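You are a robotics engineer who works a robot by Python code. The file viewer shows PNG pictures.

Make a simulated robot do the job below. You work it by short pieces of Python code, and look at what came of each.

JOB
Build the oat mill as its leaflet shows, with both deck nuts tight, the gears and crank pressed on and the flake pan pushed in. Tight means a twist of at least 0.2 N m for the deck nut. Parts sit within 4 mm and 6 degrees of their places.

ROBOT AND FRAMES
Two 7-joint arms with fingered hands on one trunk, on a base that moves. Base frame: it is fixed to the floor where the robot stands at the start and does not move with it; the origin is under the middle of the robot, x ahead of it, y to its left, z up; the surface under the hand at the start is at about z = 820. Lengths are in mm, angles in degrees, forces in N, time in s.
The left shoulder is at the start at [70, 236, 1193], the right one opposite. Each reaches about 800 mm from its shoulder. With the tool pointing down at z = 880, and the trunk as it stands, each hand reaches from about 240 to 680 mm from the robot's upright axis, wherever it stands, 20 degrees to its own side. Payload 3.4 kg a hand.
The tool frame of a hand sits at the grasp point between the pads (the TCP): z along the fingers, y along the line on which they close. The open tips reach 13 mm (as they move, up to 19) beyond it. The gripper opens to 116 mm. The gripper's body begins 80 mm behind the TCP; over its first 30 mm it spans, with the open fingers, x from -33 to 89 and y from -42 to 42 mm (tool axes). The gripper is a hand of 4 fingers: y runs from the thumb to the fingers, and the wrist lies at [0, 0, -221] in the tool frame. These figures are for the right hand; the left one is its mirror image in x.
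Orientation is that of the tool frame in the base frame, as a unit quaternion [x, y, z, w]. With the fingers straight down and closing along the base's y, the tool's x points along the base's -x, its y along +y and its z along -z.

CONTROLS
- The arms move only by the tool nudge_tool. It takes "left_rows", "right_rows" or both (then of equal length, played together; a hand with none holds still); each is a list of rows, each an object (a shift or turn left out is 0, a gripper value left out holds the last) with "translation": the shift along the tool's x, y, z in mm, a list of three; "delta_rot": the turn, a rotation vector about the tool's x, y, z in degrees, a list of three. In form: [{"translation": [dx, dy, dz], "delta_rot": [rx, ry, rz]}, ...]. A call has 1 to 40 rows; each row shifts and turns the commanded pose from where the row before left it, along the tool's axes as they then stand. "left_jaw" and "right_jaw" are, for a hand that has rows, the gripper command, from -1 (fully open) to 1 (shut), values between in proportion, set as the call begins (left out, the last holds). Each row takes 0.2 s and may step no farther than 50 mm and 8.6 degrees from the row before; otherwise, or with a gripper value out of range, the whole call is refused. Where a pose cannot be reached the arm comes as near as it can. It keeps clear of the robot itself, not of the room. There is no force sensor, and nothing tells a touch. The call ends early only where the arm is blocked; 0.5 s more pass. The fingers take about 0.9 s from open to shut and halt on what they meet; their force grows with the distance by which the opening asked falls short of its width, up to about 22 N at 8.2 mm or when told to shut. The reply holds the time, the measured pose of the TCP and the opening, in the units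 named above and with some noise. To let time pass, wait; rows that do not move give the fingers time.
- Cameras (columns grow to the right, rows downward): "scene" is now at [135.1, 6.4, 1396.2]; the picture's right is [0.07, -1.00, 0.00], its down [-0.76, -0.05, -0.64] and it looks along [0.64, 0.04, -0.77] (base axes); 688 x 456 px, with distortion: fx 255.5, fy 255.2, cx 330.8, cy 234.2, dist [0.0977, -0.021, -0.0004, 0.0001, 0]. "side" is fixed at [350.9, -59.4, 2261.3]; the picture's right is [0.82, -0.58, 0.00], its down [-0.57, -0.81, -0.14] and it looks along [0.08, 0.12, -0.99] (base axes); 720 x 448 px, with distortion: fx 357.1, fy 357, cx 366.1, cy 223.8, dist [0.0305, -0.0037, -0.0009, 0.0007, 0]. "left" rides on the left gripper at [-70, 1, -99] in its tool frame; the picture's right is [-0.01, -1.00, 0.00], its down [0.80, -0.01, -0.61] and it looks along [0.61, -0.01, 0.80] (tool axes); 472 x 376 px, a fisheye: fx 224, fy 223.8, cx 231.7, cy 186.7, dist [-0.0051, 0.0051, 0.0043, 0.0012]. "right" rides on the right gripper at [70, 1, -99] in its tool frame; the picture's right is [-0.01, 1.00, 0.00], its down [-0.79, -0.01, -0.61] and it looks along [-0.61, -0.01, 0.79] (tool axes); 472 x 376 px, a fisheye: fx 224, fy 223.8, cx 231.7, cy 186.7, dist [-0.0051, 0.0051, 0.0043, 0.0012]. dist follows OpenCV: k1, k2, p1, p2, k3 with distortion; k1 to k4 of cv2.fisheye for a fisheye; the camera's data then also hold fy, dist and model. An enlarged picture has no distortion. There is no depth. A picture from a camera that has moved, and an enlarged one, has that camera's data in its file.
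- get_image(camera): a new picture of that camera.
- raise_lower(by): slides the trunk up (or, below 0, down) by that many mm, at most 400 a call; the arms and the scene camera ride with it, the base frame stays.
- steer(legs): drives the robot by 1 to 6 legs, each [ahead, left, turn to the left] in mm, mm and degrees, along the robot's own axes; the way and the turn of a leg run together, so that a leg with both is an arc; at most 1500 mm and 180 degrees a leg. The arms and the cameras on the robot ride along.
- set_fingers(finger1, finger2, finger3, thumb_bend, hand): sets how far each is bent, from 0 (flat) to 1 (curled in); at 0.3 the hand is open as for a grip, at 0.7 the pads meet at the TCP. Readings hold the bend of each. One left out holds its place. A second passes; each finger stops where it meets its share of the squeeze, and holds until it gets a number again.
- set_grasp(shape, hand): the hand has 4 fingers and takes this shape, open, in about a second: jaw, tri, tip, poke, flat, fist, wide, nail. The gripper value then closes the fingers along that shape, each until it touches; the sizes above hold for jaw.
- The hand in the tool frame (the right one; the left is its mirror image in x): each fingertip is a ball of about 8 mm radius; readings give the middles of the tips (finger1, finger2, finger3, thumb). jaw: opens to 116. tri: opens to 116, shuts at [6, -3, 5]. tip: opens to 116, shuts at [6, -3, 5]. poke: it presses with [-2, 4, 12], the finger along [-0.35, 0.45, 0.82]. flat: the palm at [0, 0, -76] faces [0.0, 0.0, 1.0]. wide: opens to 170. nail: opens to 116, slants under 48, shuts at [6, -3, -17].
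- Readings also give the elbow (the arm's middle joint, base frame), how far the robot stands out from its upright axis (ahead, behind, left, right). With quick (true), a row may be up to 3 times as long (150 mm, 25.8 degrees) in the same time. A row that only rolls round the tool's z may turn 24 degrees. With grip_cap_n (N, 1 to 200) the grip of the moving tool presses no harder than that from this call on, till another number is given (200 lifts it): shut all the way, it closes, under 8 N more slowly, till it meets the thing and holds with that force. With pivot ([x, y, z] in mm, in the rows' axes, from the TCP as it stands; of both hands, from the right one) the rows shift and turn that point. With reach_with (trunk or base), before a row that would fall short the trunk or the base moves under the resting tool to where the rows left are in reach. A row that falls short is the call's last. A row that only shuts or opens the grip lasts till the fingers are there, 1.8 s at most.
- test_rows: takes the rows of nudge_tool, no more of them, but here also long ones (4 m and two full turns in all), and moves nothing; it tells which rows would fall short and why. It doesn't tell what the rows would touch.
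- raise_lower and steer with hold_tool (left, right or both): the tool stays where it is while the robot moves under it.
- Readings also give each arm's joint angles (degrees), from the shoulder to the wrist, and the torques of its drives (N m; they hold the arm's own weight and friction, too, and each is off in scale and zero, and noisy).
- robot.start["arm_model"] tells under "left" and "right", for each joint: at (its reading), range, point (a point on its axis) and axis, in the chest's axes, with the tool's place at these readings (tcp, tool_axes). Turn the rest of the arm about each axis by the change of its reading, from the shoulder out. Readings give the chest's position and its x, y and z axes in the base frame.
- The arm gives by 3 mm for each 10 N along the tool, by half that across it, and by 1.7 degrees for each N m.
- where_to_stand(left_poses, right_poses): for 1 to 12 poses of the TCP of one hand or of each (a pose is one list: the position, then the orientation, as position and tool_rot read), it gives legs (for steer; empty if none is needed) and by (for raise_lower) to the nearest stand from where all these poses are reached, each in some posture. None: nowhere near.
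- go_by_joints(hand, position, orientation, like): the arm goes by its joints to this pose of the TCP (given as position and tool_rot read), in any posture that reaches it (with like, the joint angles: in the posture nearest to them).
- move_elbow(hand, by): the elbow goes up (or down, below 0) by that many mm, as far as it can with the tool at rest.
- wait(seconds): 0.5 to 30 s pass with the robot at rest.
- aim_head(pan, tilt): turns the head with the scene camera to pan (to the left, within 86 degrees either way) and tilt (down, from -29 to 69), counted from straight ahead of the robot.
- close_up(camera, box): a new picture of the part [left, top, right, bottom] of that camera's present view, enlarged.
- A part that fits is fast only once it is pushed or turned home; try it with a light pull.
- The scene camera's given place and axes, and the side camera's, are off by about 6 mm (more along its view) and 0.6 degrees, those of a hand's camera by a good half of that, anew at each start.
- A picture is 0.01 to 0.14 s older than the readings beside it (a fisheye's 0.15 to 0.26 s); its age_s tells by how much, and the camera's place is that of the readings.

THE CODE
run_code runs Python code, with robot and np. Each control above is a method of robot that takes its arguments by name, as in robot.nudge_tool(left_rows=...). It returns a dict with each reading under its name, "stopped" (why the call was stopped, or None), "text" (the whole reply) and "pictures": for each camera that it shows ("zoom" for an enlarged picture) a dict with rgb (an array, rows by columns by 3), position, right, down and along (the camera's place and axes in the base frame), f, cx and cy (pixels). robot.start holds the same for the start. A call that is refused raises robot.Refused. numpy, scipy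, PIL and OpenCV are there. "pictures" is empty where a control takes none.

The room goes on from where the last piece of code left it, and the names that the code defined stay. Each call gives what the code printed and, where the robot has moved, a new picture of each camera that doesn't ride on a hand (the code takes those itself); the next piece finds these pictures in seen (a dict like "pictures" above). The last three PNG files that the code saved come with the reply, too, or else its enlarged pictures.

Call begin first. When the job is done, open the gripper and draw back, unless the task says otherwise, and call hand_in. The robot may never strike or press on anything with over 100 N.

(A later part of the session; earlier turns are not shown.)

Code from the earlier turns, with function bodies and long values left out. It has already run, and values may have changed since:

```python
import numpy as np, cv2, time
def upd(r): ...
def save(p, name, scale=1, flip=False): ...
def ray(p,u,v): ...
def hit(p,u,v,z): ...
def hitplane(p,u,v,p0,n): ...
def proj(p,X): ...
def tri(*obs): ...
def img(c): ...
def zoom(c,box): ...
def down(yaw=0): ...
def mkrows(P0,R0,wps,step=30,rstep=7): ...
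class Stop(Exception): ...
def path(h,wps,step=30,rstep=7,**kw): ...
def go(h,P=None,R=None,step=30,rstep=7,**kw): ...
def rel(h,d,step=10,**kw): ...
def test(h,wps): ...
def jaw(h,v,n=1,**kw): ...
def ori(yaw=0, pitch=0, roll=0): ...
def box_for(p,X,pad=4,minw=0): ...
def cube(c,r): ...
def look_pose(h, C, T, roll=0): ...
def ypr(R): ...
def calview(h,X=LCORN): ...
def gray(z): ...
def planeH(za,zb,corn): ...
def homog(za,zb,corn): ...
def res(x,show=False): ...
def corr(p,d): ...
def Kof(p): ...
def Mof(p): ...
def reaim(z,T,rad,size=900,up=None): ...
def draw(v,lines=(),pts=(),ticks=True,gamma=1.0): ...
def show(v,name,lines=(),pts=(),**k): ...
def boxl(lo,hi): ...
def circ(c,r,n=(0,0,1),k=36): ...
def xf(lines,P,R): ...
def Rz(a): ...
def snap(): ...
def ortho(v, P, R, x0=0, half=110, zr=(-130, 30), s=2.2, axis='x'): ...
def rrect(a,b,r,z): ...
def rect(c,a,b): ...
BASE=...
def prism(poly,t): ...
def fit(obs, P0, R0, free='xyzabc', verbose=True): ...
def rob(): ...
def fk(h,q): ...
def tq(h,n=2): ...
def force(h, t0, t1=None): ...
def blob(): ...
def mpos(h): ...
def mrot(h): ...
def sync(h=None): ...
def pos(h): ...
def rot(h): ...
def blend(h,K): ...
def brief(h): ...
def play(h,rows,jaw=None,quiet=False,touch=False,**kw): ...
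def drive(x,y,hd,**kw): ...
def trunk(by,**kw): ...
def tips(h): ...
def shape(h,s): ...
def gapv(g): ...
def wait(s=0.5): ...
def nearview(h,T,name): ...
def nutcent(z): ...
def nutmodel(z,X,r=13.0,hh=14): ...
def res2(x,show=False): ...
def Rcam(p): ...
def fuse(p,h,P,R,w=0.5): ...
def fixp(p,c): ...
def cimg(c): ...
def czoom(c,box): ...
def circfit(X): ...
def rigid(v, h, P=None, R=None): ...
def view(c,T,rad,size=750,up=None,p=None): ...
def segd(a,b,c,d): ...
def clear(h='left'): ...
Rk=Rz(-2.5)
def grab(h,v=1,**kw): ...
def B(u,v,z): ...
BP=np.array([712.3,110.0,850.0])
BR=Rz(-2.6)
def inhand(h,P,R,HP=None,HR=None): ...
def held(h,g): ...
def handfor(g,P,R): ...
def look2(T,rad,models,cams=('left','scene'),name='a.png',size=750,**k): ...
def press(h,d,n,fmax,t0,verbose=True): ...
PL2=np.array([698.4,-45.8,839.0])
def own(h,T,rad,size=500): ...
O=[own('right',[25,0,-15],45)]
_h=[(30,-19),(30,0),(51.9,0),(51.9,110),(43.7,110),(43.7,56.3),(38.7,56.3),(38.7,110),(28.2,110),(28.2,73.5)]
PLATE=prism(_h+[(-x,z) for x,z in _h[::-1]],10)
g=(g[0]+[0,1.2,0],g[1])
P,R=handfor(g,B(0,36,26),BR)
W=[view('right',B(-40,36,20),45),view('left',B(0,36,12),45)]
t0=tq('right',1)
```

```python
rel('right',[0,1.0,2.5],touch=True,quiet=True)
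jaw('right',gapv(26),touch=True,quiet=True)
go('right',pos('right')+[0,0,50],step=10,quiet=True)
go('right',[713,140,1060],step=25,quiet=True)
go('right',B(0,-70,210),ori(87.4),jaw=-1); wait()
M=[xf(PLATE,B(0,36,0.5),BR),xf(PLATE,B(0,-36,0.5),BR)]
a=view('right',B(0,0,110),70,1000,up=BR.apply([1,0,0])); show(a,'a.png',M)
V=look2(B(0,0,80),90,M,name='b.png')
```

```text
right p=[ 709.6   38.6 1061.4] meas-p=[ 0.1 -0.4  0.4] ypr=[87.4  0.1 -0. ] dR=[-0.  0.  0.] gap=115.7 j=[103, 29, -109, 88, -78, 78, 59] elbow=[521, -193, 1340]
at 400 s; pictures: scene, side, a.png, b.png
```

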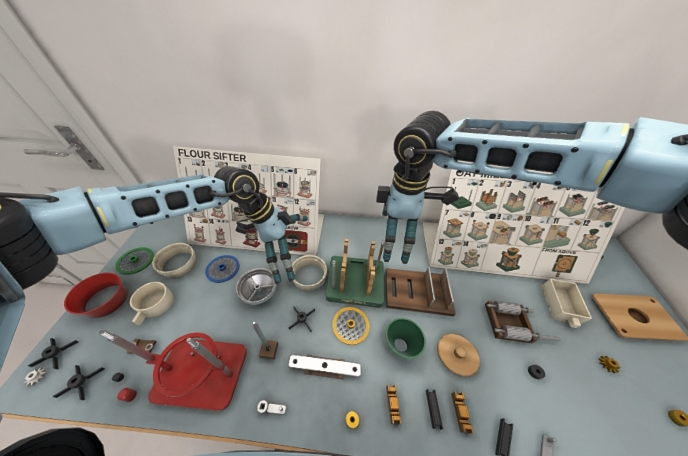

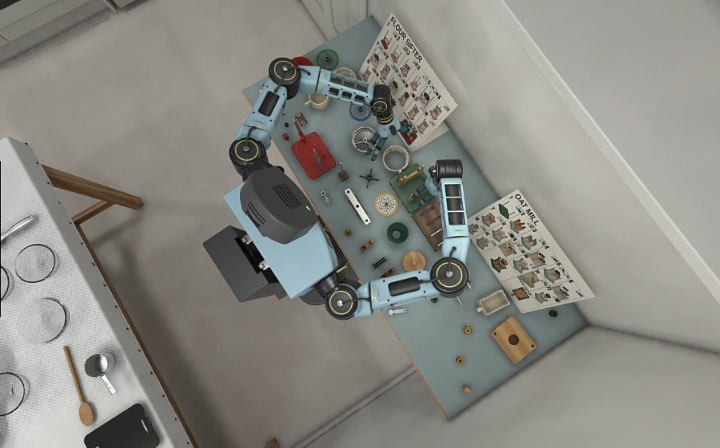

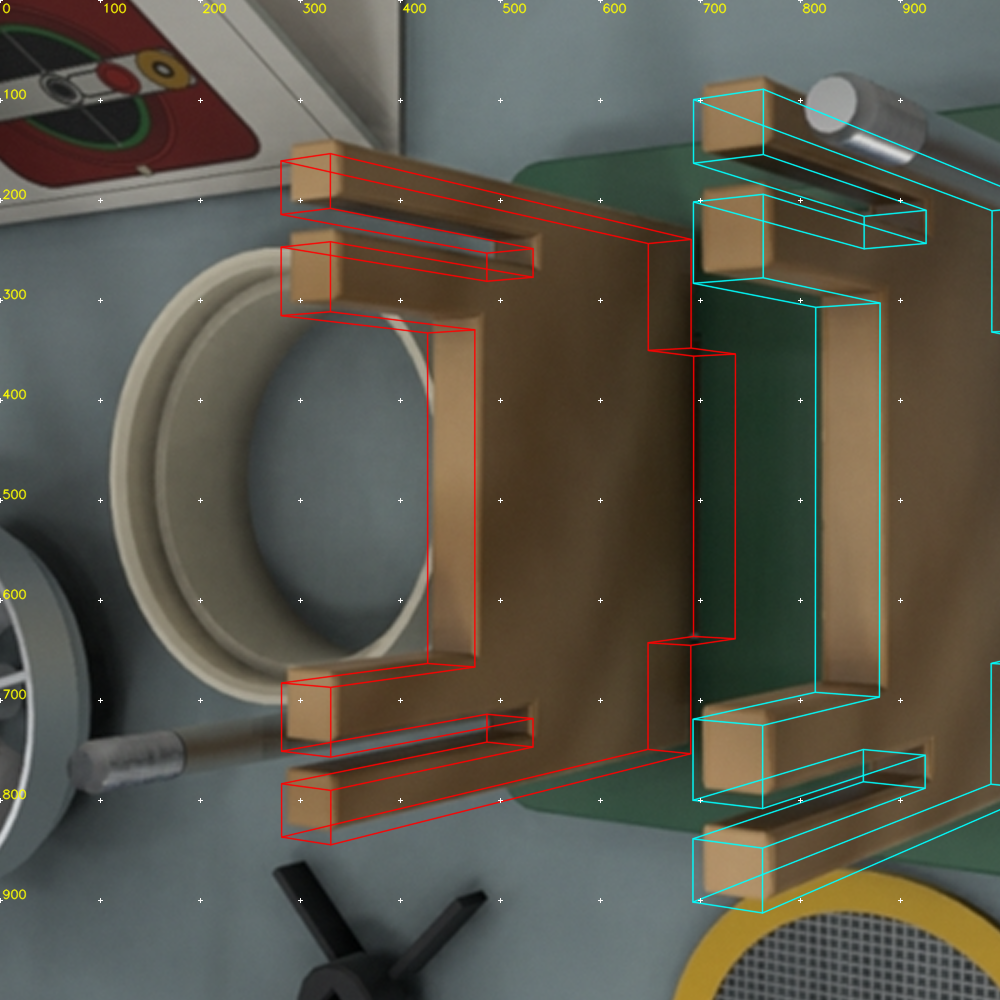

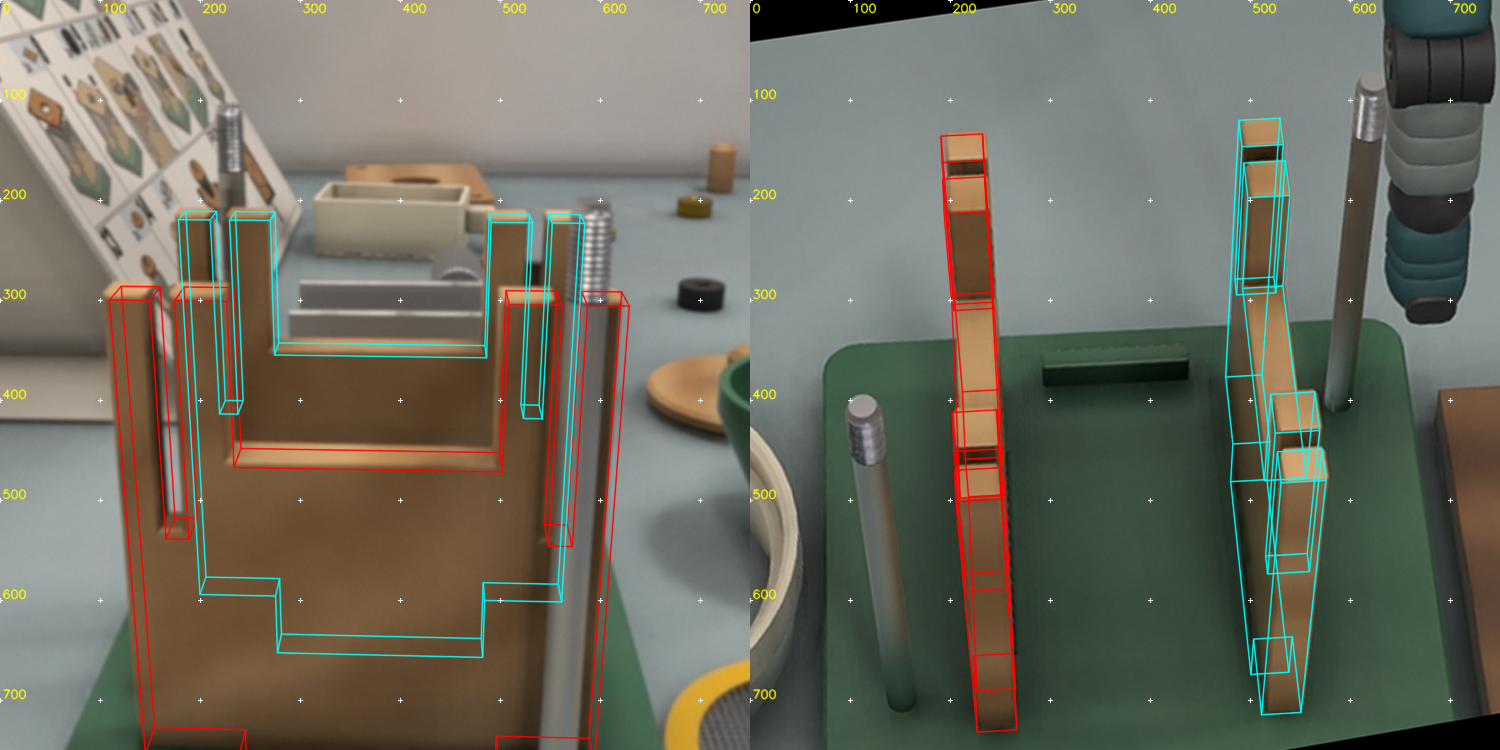

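```python
_s=[(50,0),(50,-62),(42,-62),(42,-52),(30,-52),(30,-62)]
SHEET=prism(_s+[(-x,z) for x,z in _s[::-1]],3)
SH1=np.array([696.1,-90.9,882.7]); SH2=np.array([694.0,-135.8,882.7])
path('right',[([700,-60,1060],ori(30)),([696.1,-90.9,1000],ori(-2.5))],jaw=gapv(22),quiet=True)
go('right',[696.1,-90.9,915],ori(-2.5),step=15); wait()
V=look2(SH1+[0,-15,-15],75,[xf(SHEET,SH1,Rk),xf(SHEET,SH2,Rk)],cams=('right','scene'))
```

```text
right p=[696.4 -91.  915.5] meas-p=[ 0.2 -0.   0.5] ypr=[-2.5 -0.1 -0.1] dR=[-0.1 -0.1 -0. ] gap=21.2 j=[94, 43, -123, 89, -87, 60, 137] elbow=[489, -253, 1291]
at 405 s; pictures: scene, side, a.png
```

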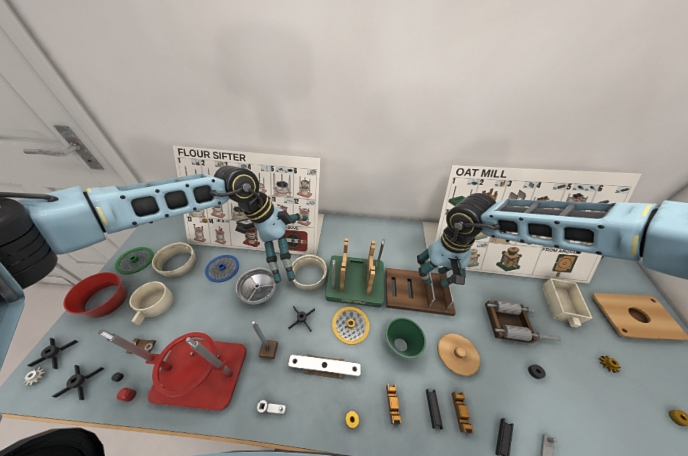

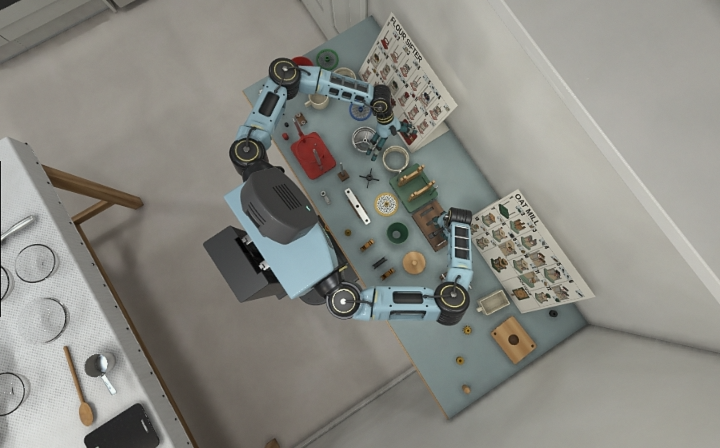

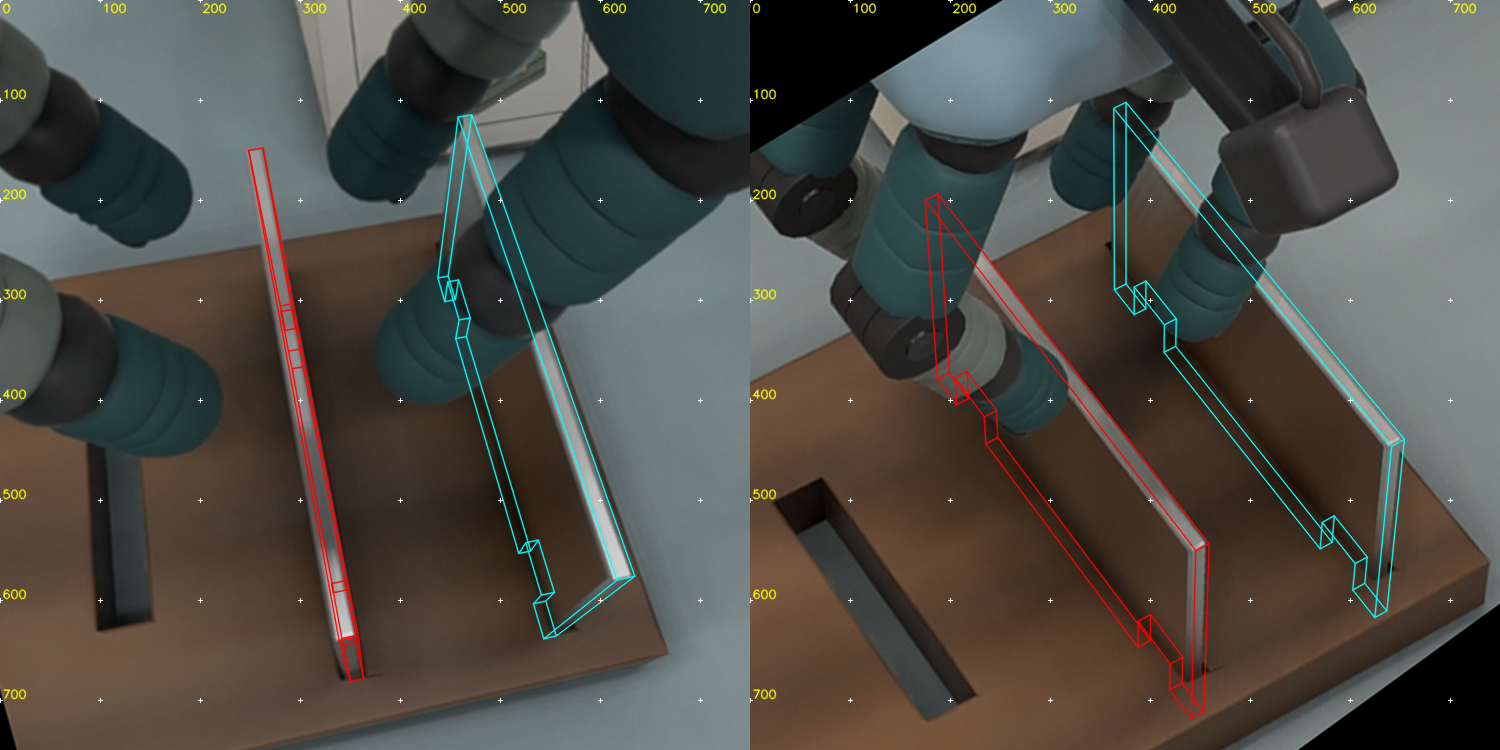

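```python
SH1+=[0,0.5,0]; SH2+=[0,0.5,0]
go('right',[696.1,-90.4,872],ori(-2.5),step=8)
t0=tq('right',1); grab('right',grip_cap_n=14); g=inhand('right',SH1,Rk)
rel('right',[0,0,25],step=5,quiet=True); print(force('right',t0))
O=[own('right',[15,0,-5],50,750)]
go('right',[696,-90,1060],step=25,quiet=True)
RS=BR*Rz(90)
P,R=handfor(g,B(41.7,0,110.5+62+30),RS)
path('right',[(P+[0,0,10],R),(P,R)],step=25); wait()
O.append(own('right',[15,0,-5],50,750)); show(O,'b.png',[xf(SHEET,*g)])
M=[xf(PLATE,B(0.8,36,0.5),BR)+xf(PLATE,B(0.4,-36,0.5),BR)]
V=look2(B(41,0,140),85,[xf(SHEET,*held('right',g))]+M)
```

```text
right p=[696.9 -90.3 871.6] meas-p=[ 1.3  0.2 -0.7] ypr=[-2.6 -0.  -0.1] dR=[-0.1  0.  -0.1] gap=21.2 j=[88, 40, -124, 84, -88, 55, 136] elbow=[492, -244, 1267]
gap 0.1 [[19.1, 8.1, 4.6], [-19.2, 6.7, 3.2], [-19.1, -7.3, 4.0], [18.2, -6.9, 4.7]] meas-p [ 0.4  0.2 -0.9]
(array([-0.5,  0.1,  1. ]), -0.01)
right p=[ 753.4  108.7 1041.8] meas-p=[-0.1 -0.   0.1] ypr=[87.5 -0.1 -0.1] dR=[0. 0. 0.] gap=0.5 j=[97, 11, -106, 65, -78, 80, 54] elbow=[540, -108, 1311]
at 417 s; pictures: scene, side, b.png, a.png
```

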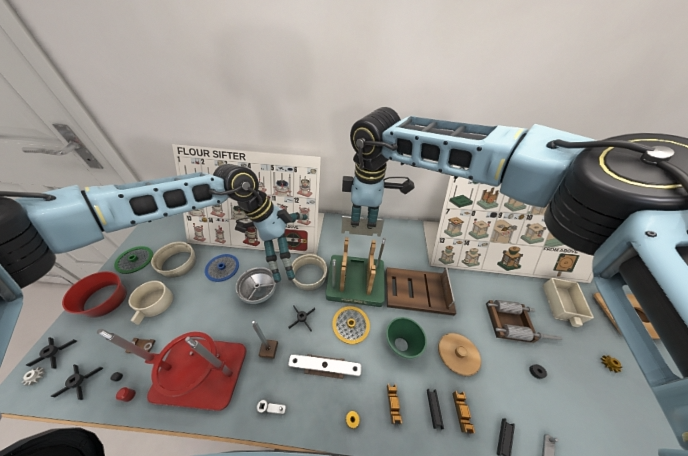

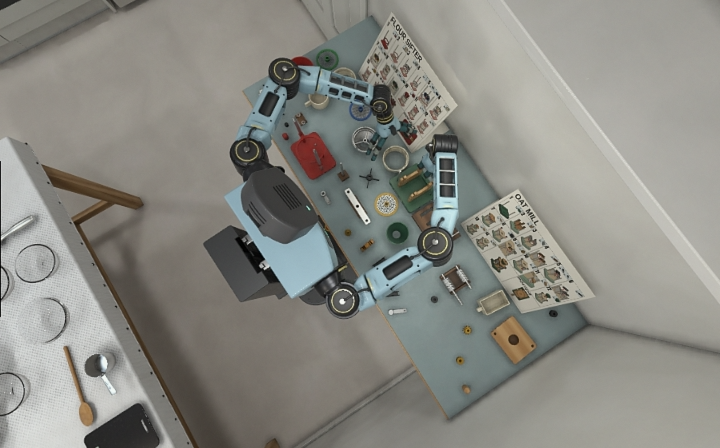

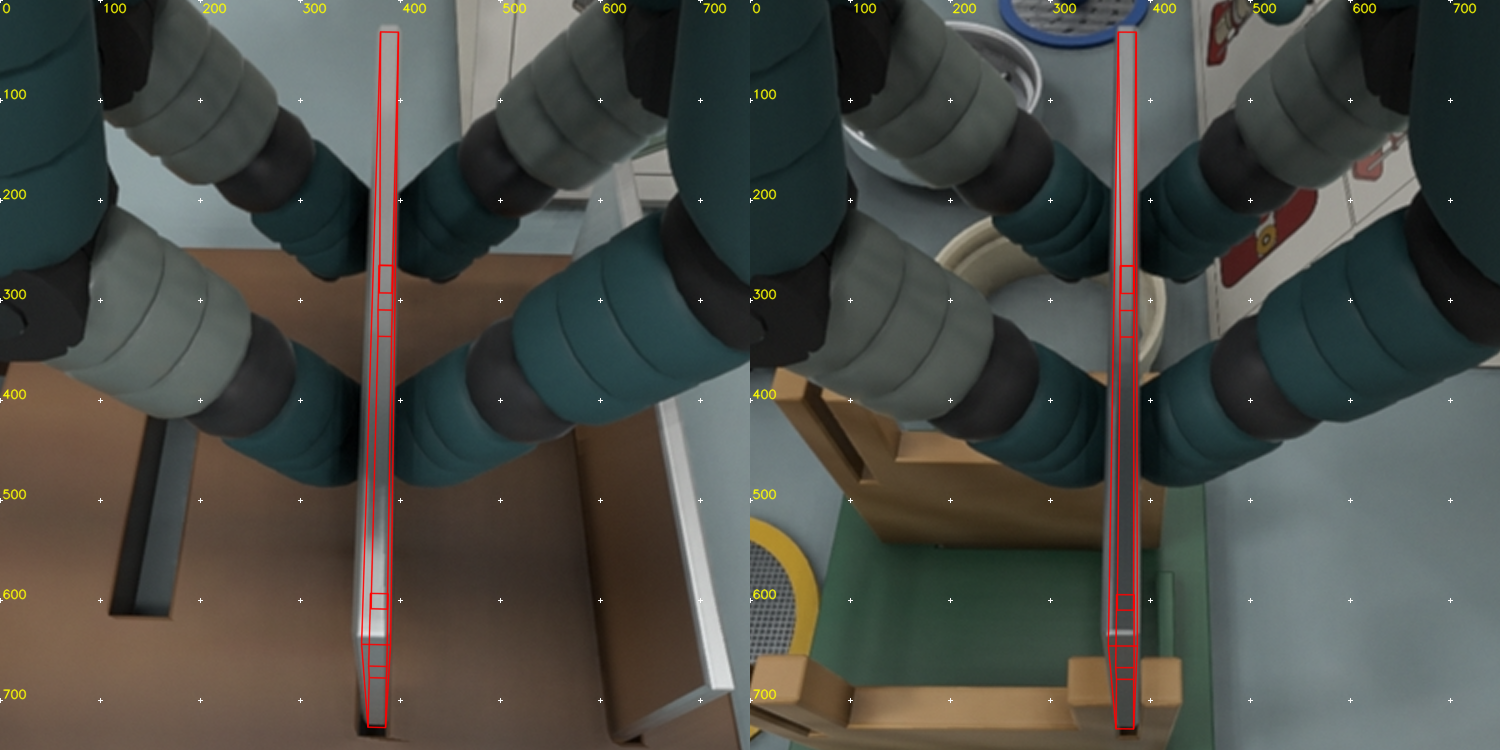

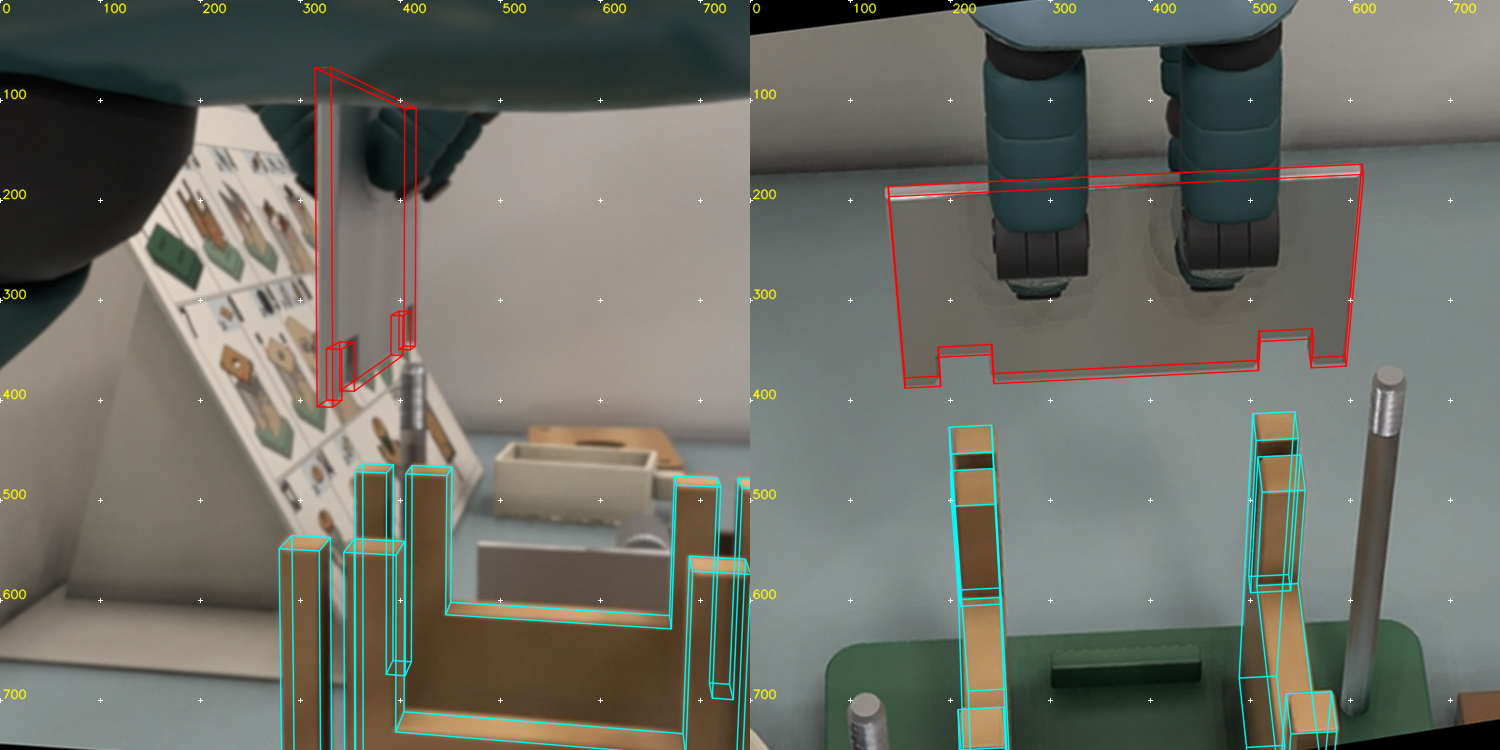

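```python
rel('right',[0,0,-27],step=8); wait()
V=look2(B(41,0,115),35,[xf(SHEET,*held('right',g))]+M,cams=('left',),size=750)
a=view('right',B(41,-36,112),25); b=view('scene',B(41,0,115),65)
show([a,b],'b.png',[xf(SHEET,*held('right',g))]+M); show([V[0],a],'a.png')
```

```text
right p=[ 753.   109.  1015.2] meas-p=[-0.5  0.3  0.5] ypr=[87.6 -0.2 -0.2] dR=[ 0.1 -0.1  0. ] gap=0.7 j=[94, 11, -107, 65, -80, 77, 54] elbow=[541, -108, 1301]
at 419 s; pictures: scene, side, b.png, a.png
```

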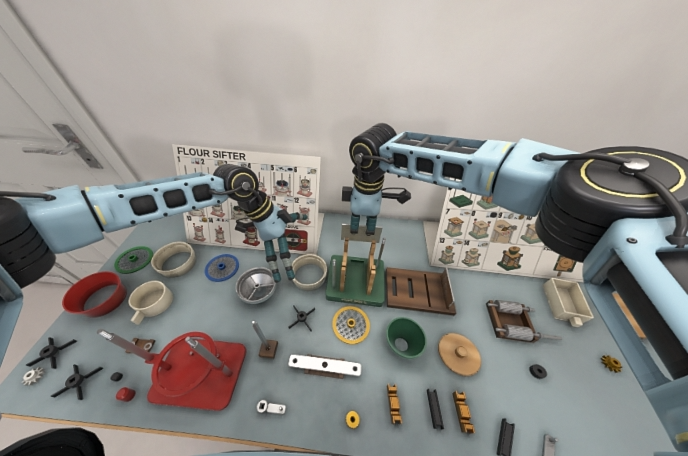

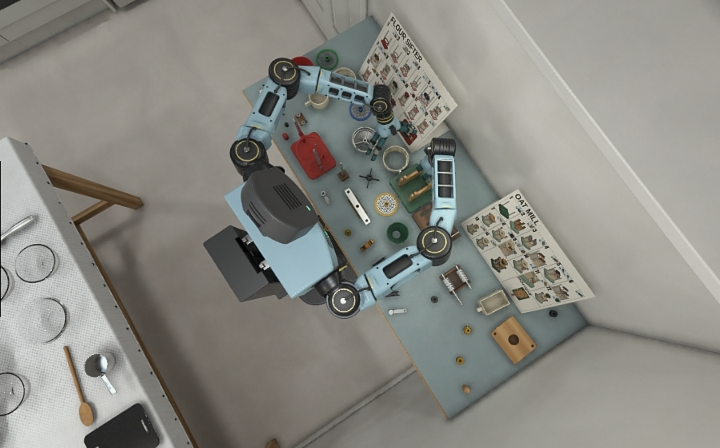

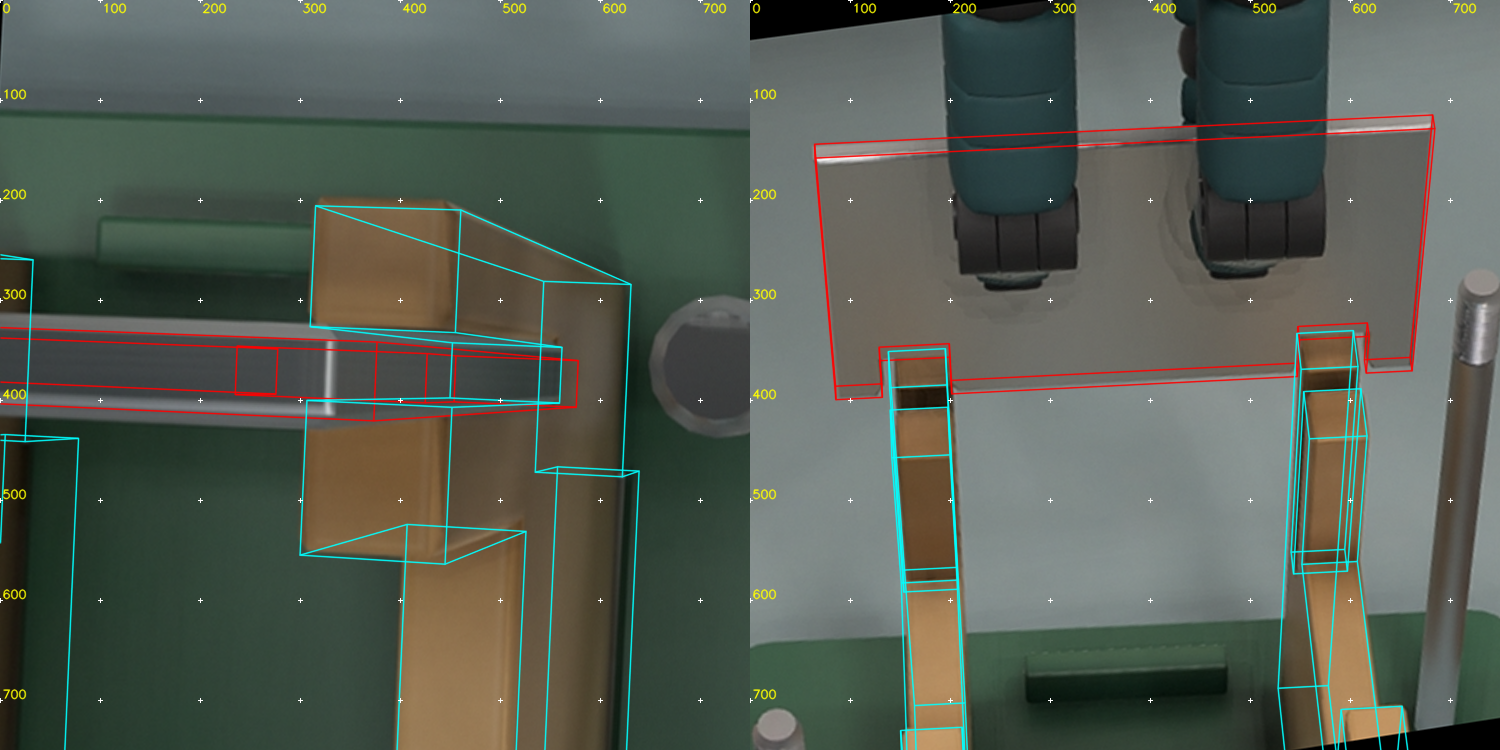

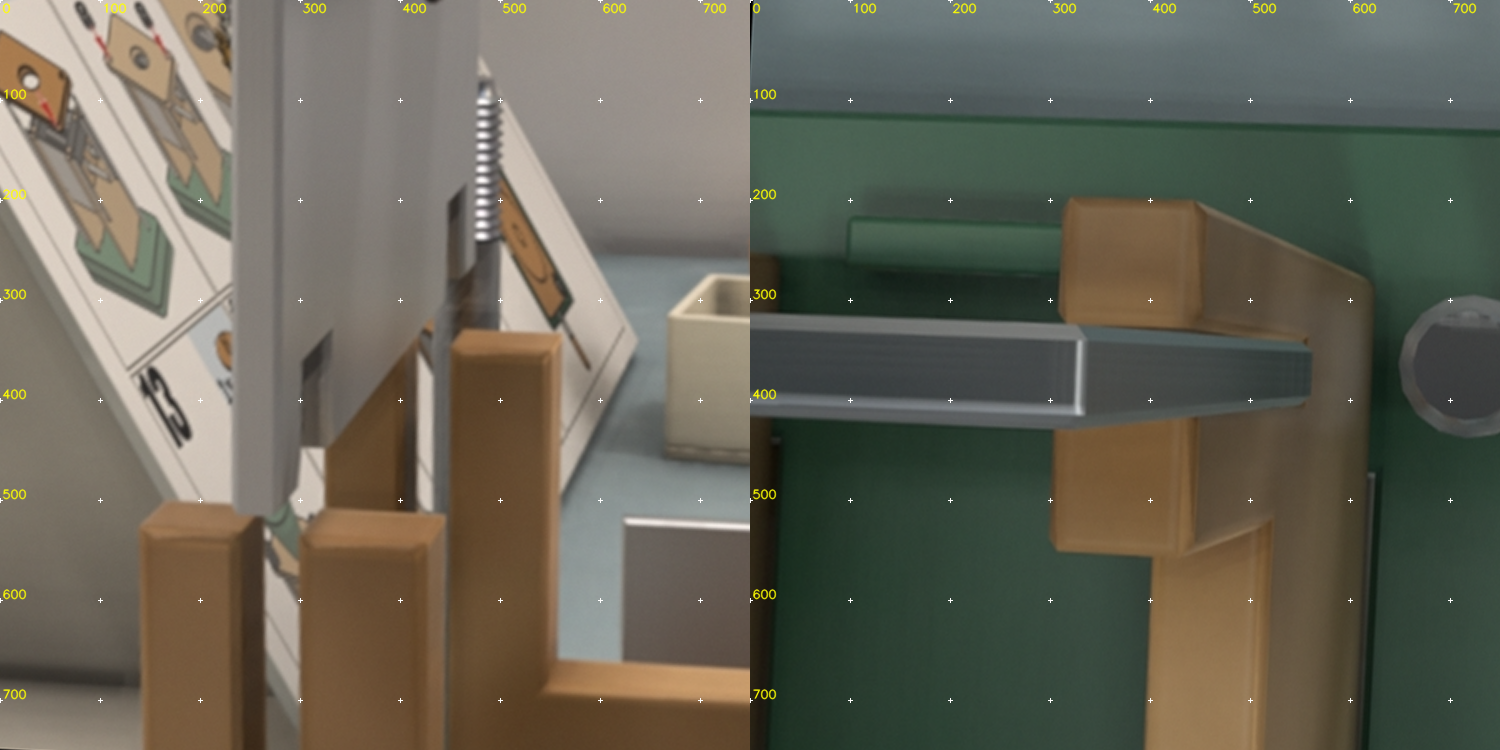

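```python
SHEET=prism(_s+[(-x,z) for x,z in _s[::-1]],4)
rel('right',[0.6,0,-5],quiet=True); t0=tq('right',1)
r_=press('right',[0,0,-3],6,4,t0)
if not r_: r_=press('right',[0,0,-6],5,4,t0)
if not r_: r_=press('right',[0,0,-3],7,5,t0)
V=look2(B(41,0,85),75,[xf(SHEET,B(41.5,0,56.8+52),RS)])
```

```text
[ 753.3  109.1 1007.3] [ 1.1 -1.3 -1.6] [ 0.3  0.1 -1.4] -0.07 0.7
[ 753.3  109.1 1004.3] [ 0.8  1.7 -0.6] [ 0.2  0.2 -1.6] -0.07 0.7
[ 753.3  109.1 1001.3] [ 1.2  0.5 -0.8] [-0.8 -0.1 -1.1] -0.11 0.7
[753.3 109.1 998.3] [-0.6  0.2  2.2] [-0.3 -0.4 -4.6] -0.06 0.7
at 423 s; pictures: scene, side, a.png
```

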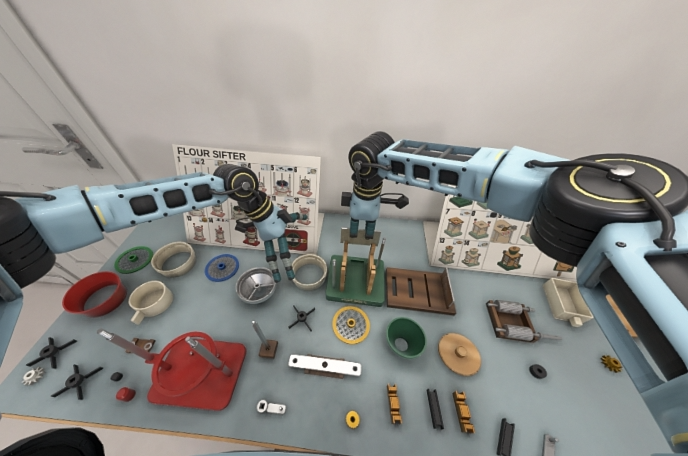

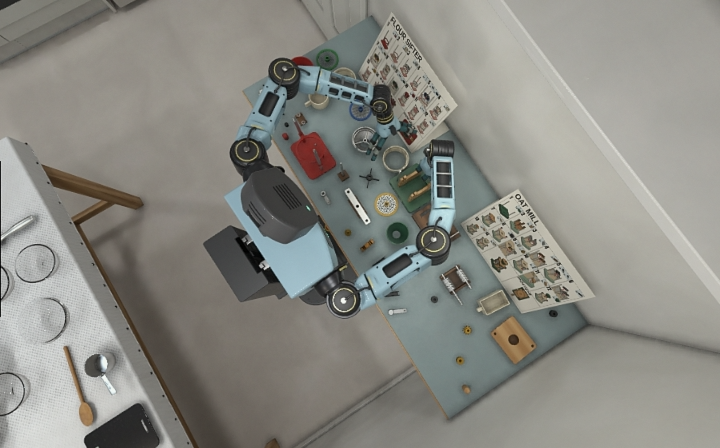

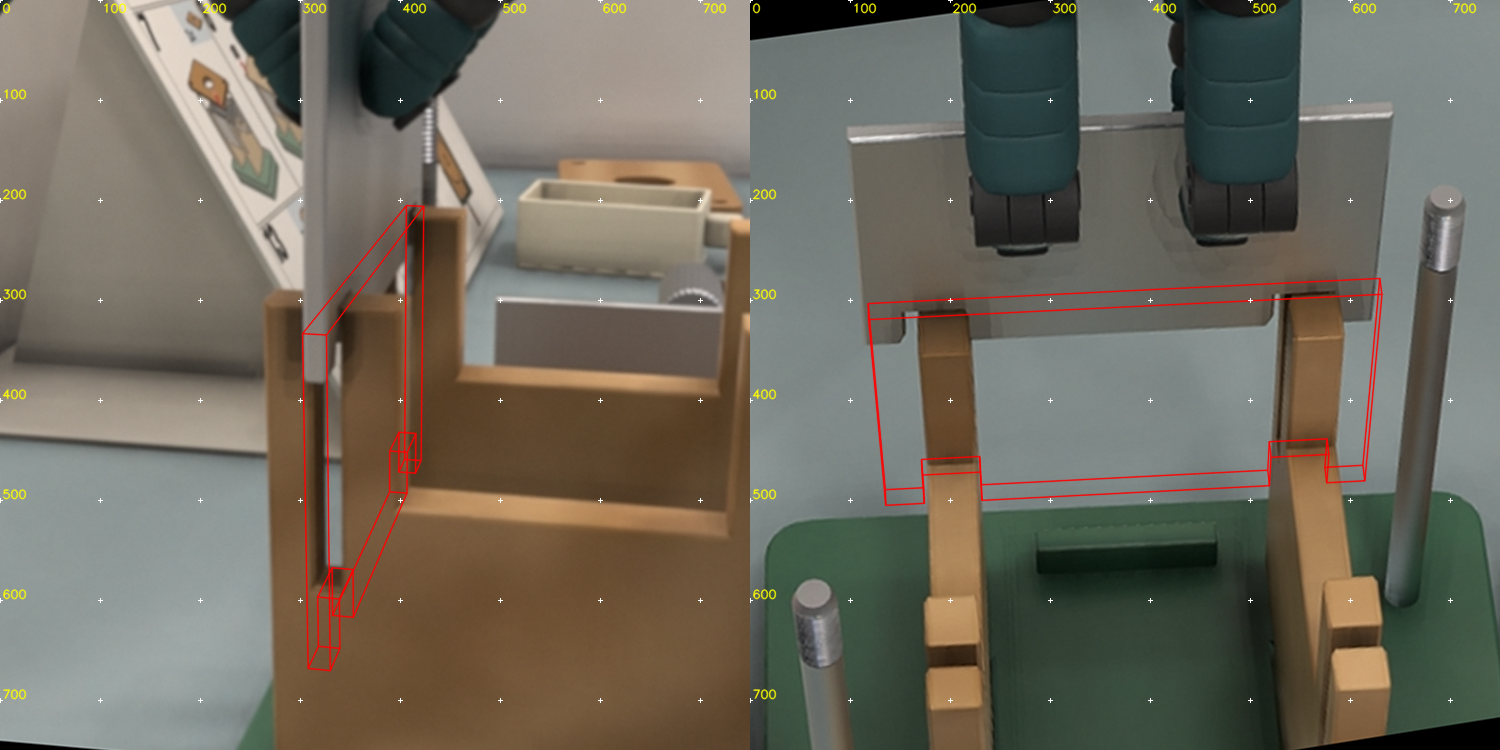

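```python
Ms=[xf(SHEET,*held('right',g))]+M
a=view('left',B(41,36,106),18); b=view('right',B(41,-36,108),18); c=view('right',B(41,36,108),22); d=view('side',B(41,0,110),60)
show([a,b],'a.png'); show([c,d],'b.png')
```

```text
at 423 s; pictures: a.png, b.png
```

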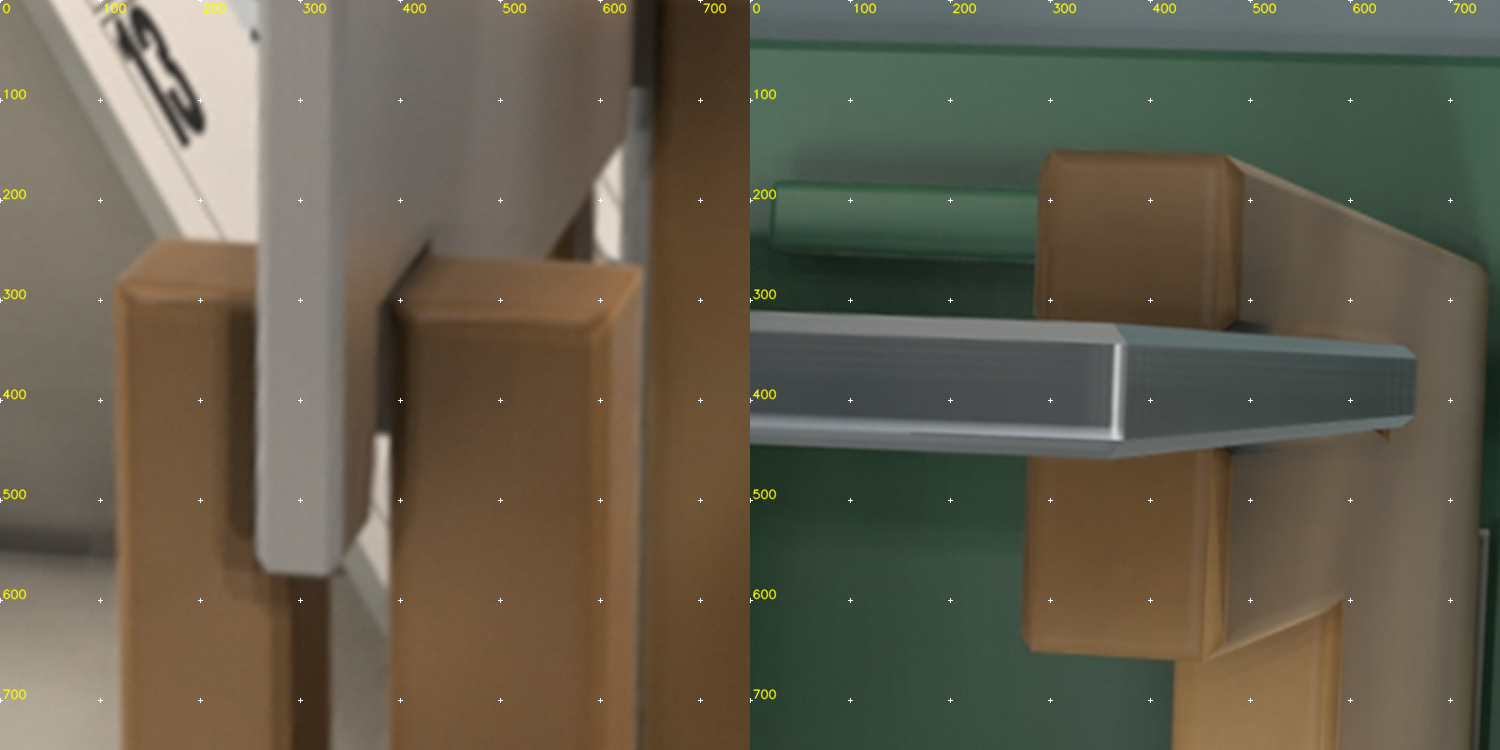

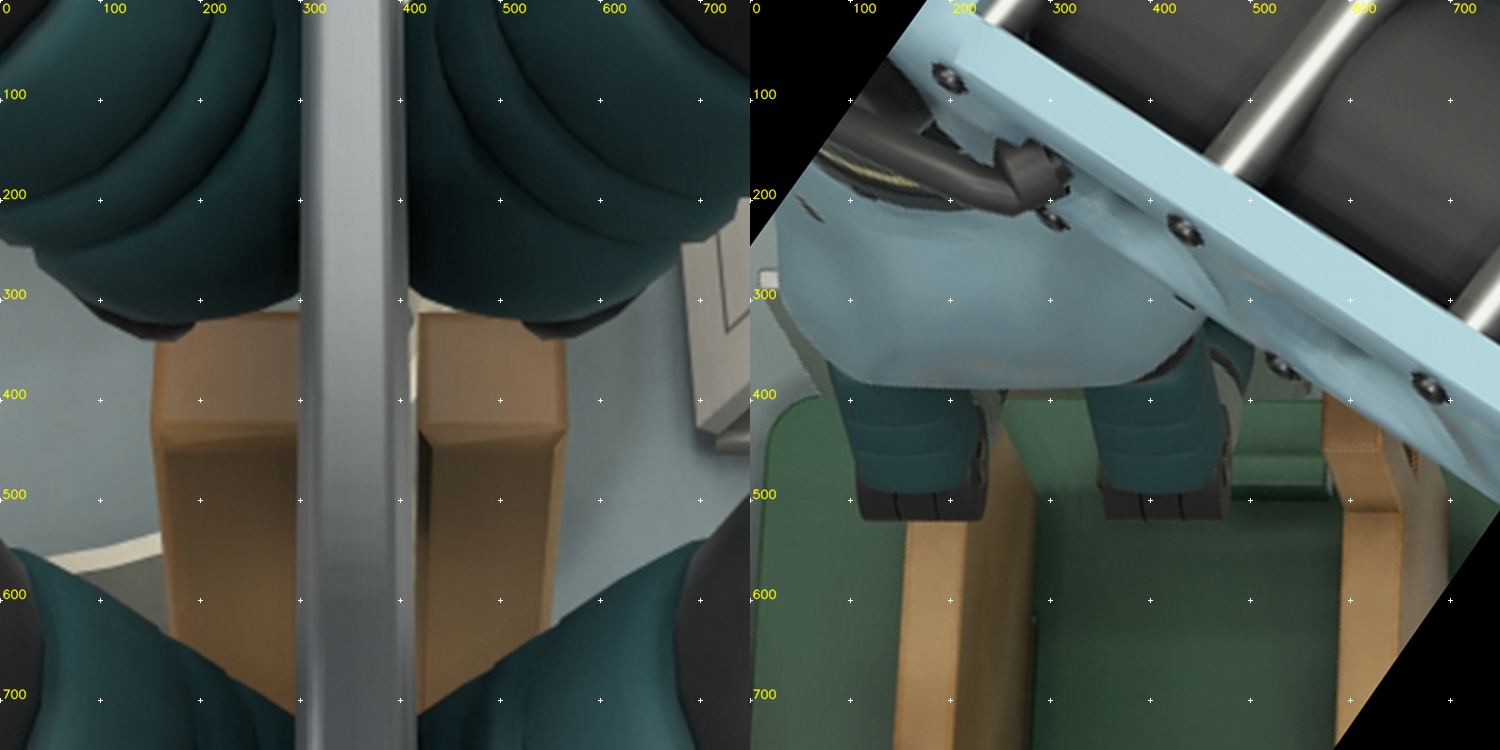

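```python
for d in ([0.8,0,0.5],[0.6,0,0],[0,0,-2]):
    rel('right',d,touch=True,quiet=True); print(pos('right'),mpos('right')-pos('right'),force('right',t0,tq('right',1)))
a=view('left',B(41,36,106),18); b=view('right',B(41,-36,108),18)
show([a,b],'a.png')
```

```text
[754.1 109.1 998.8] [ 0.7 -0.   0.7] (array([-0.3, -0.3, -4.2]), -0.05)
[754.7 109.1 998.8] [ 0.3 -0.   0.8] (array([ 0.1, -0.2, -3.8]), -0.02)
[754.7 109.1 996.8] [1.2 0.4 1.8] (array([-0.1,  0.2, -6.4]), -0.04)
at 426 s; pictures: scene, side, a.png
```

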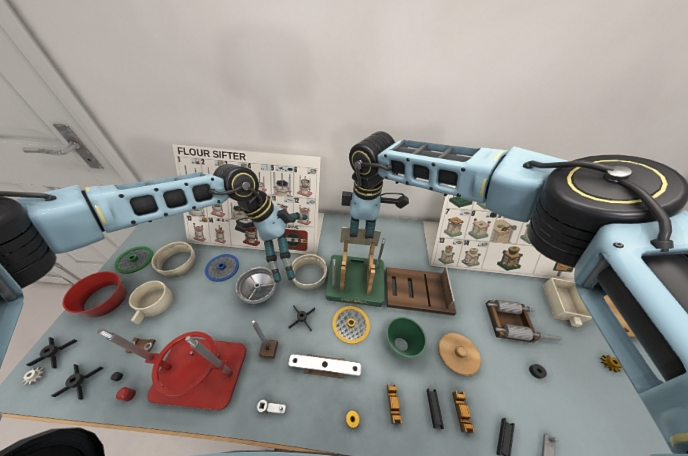

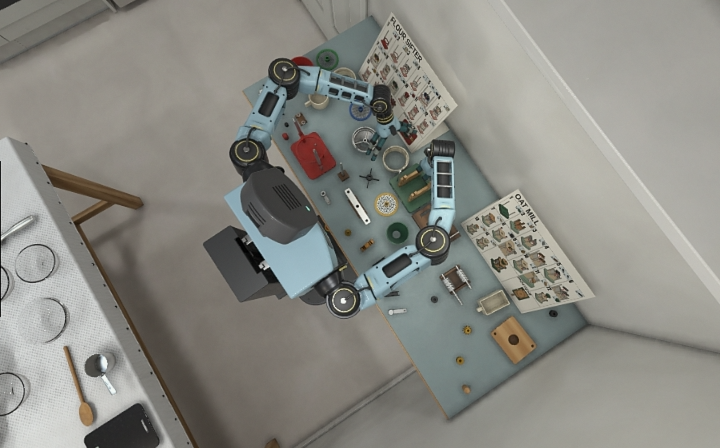

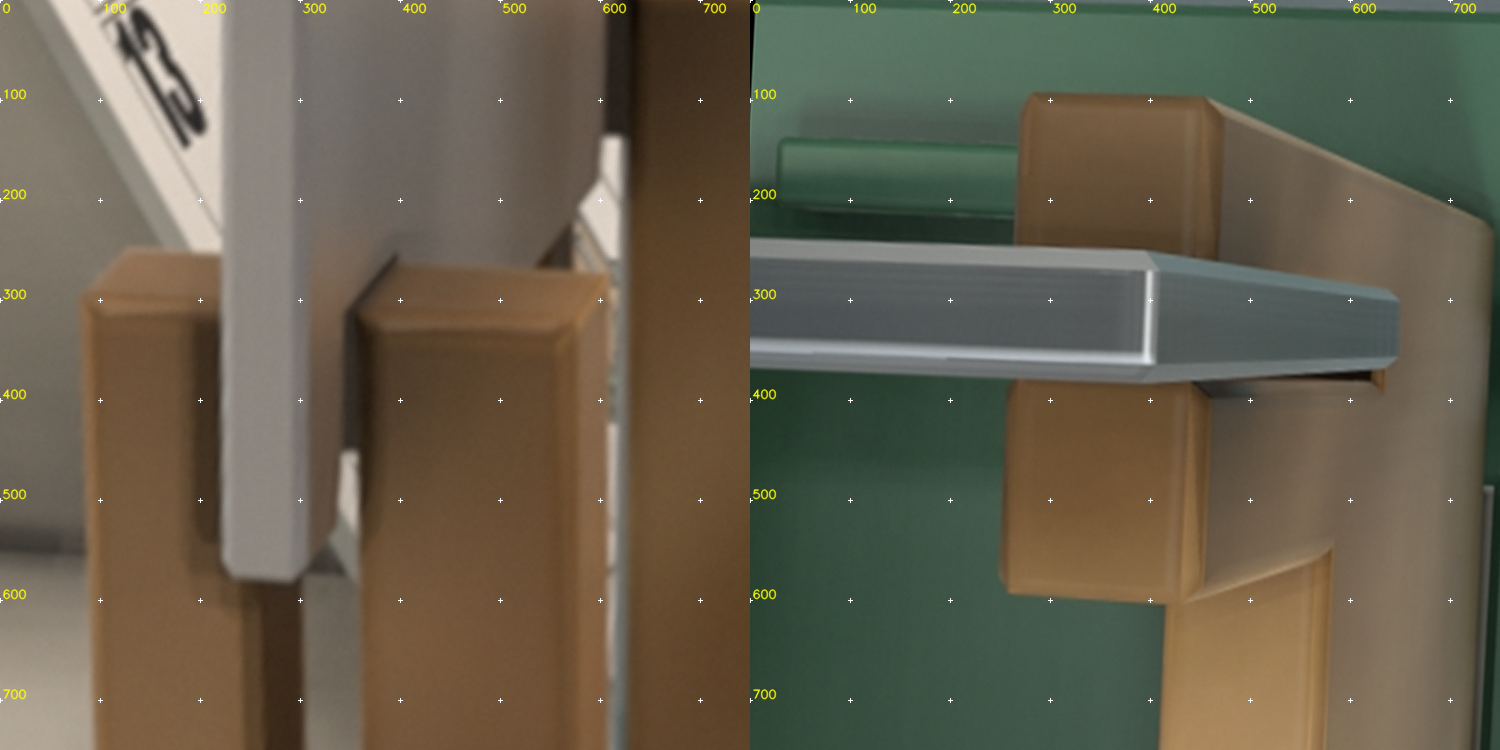

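```python
go('right',pos('right')+[-0.9,0,5],Rz(0.45)*rot('right'),step=3,touch=True); wait()
def slitviews(u):
    a=view('left',B(u,36,106),14,500); b=view('right',B(u,-36,108),14,500,up=BR.apply([1,0,0])); c=view('right',B(u,36,108),14,500,up=BR.apply([1,0,0]))
    show([a,b,c],'a.png'); return a,b,c
_=slitviews(41)
```

```text
right p=[ 753.8  109.1 1001.8] meas-p=[ 1.   0.5 -0.9] ypr=[88.  -0.1 -0.1] dR=[ 0.2 -0.   0. ] gap=0.0 j=[92, 10, -107, 63, -80, 76, 53] elbow=[543, -108, 1292]
at 427 s; pictures: scene, side, a.png
```

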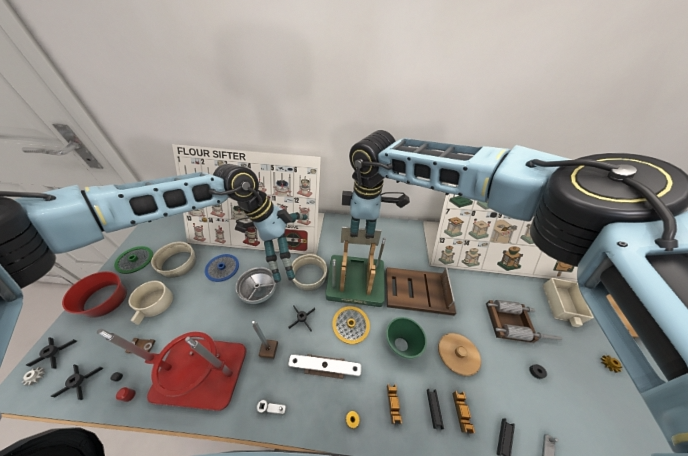

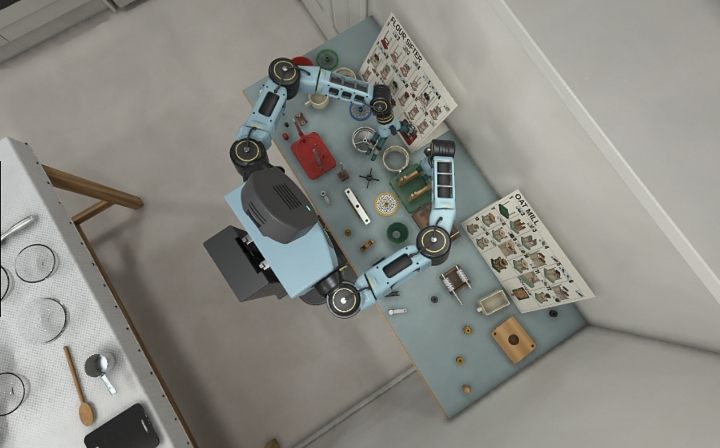

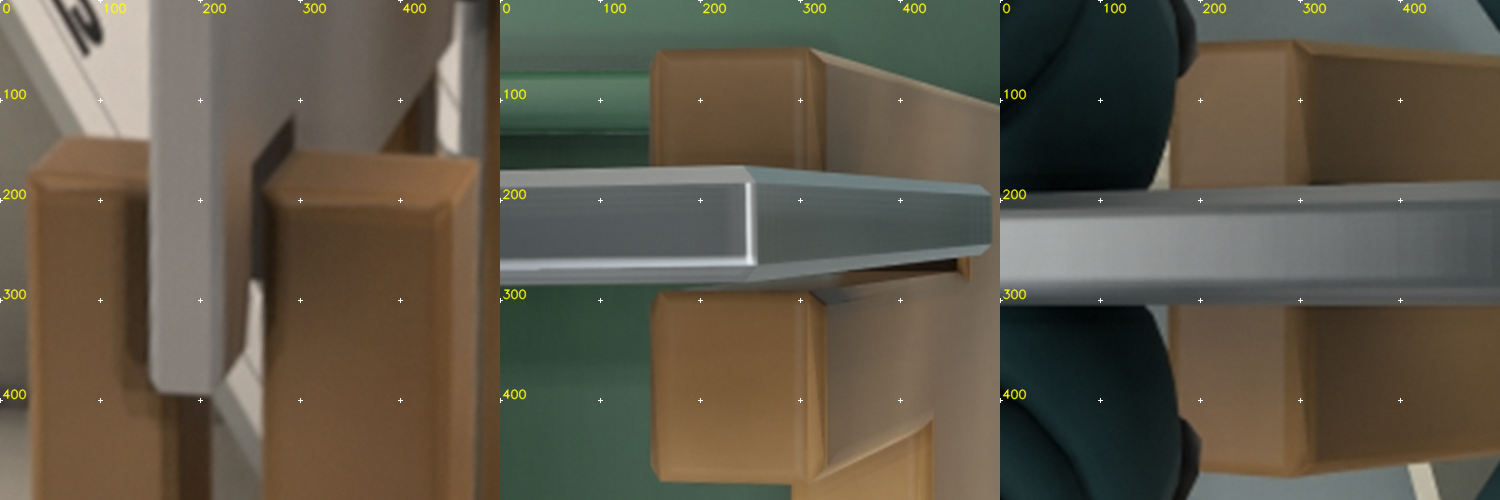

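```python
go('right',pos('right')+[-0.8,0,5],Rz(-0.75)*rot('right'),step=3,touch=True,quiet=True)
go('right',pos('right')+[0,0,-5],None,step=3,touch=True); wait()
_=slitviews(41)
```

```text
right p=[ 753.   109.1 1001.8] meas-p=[-0.   0.4  0.5] ypr=[87.3 -0.1 -0.1] dR=[ 0.1  0.  -0. ] gap=0.0 j=[93, 10, -107, 64, -80, 76, 54] elbow=[543, -108, 1291]
at 430 s; pictures: scene, side, a.png
```

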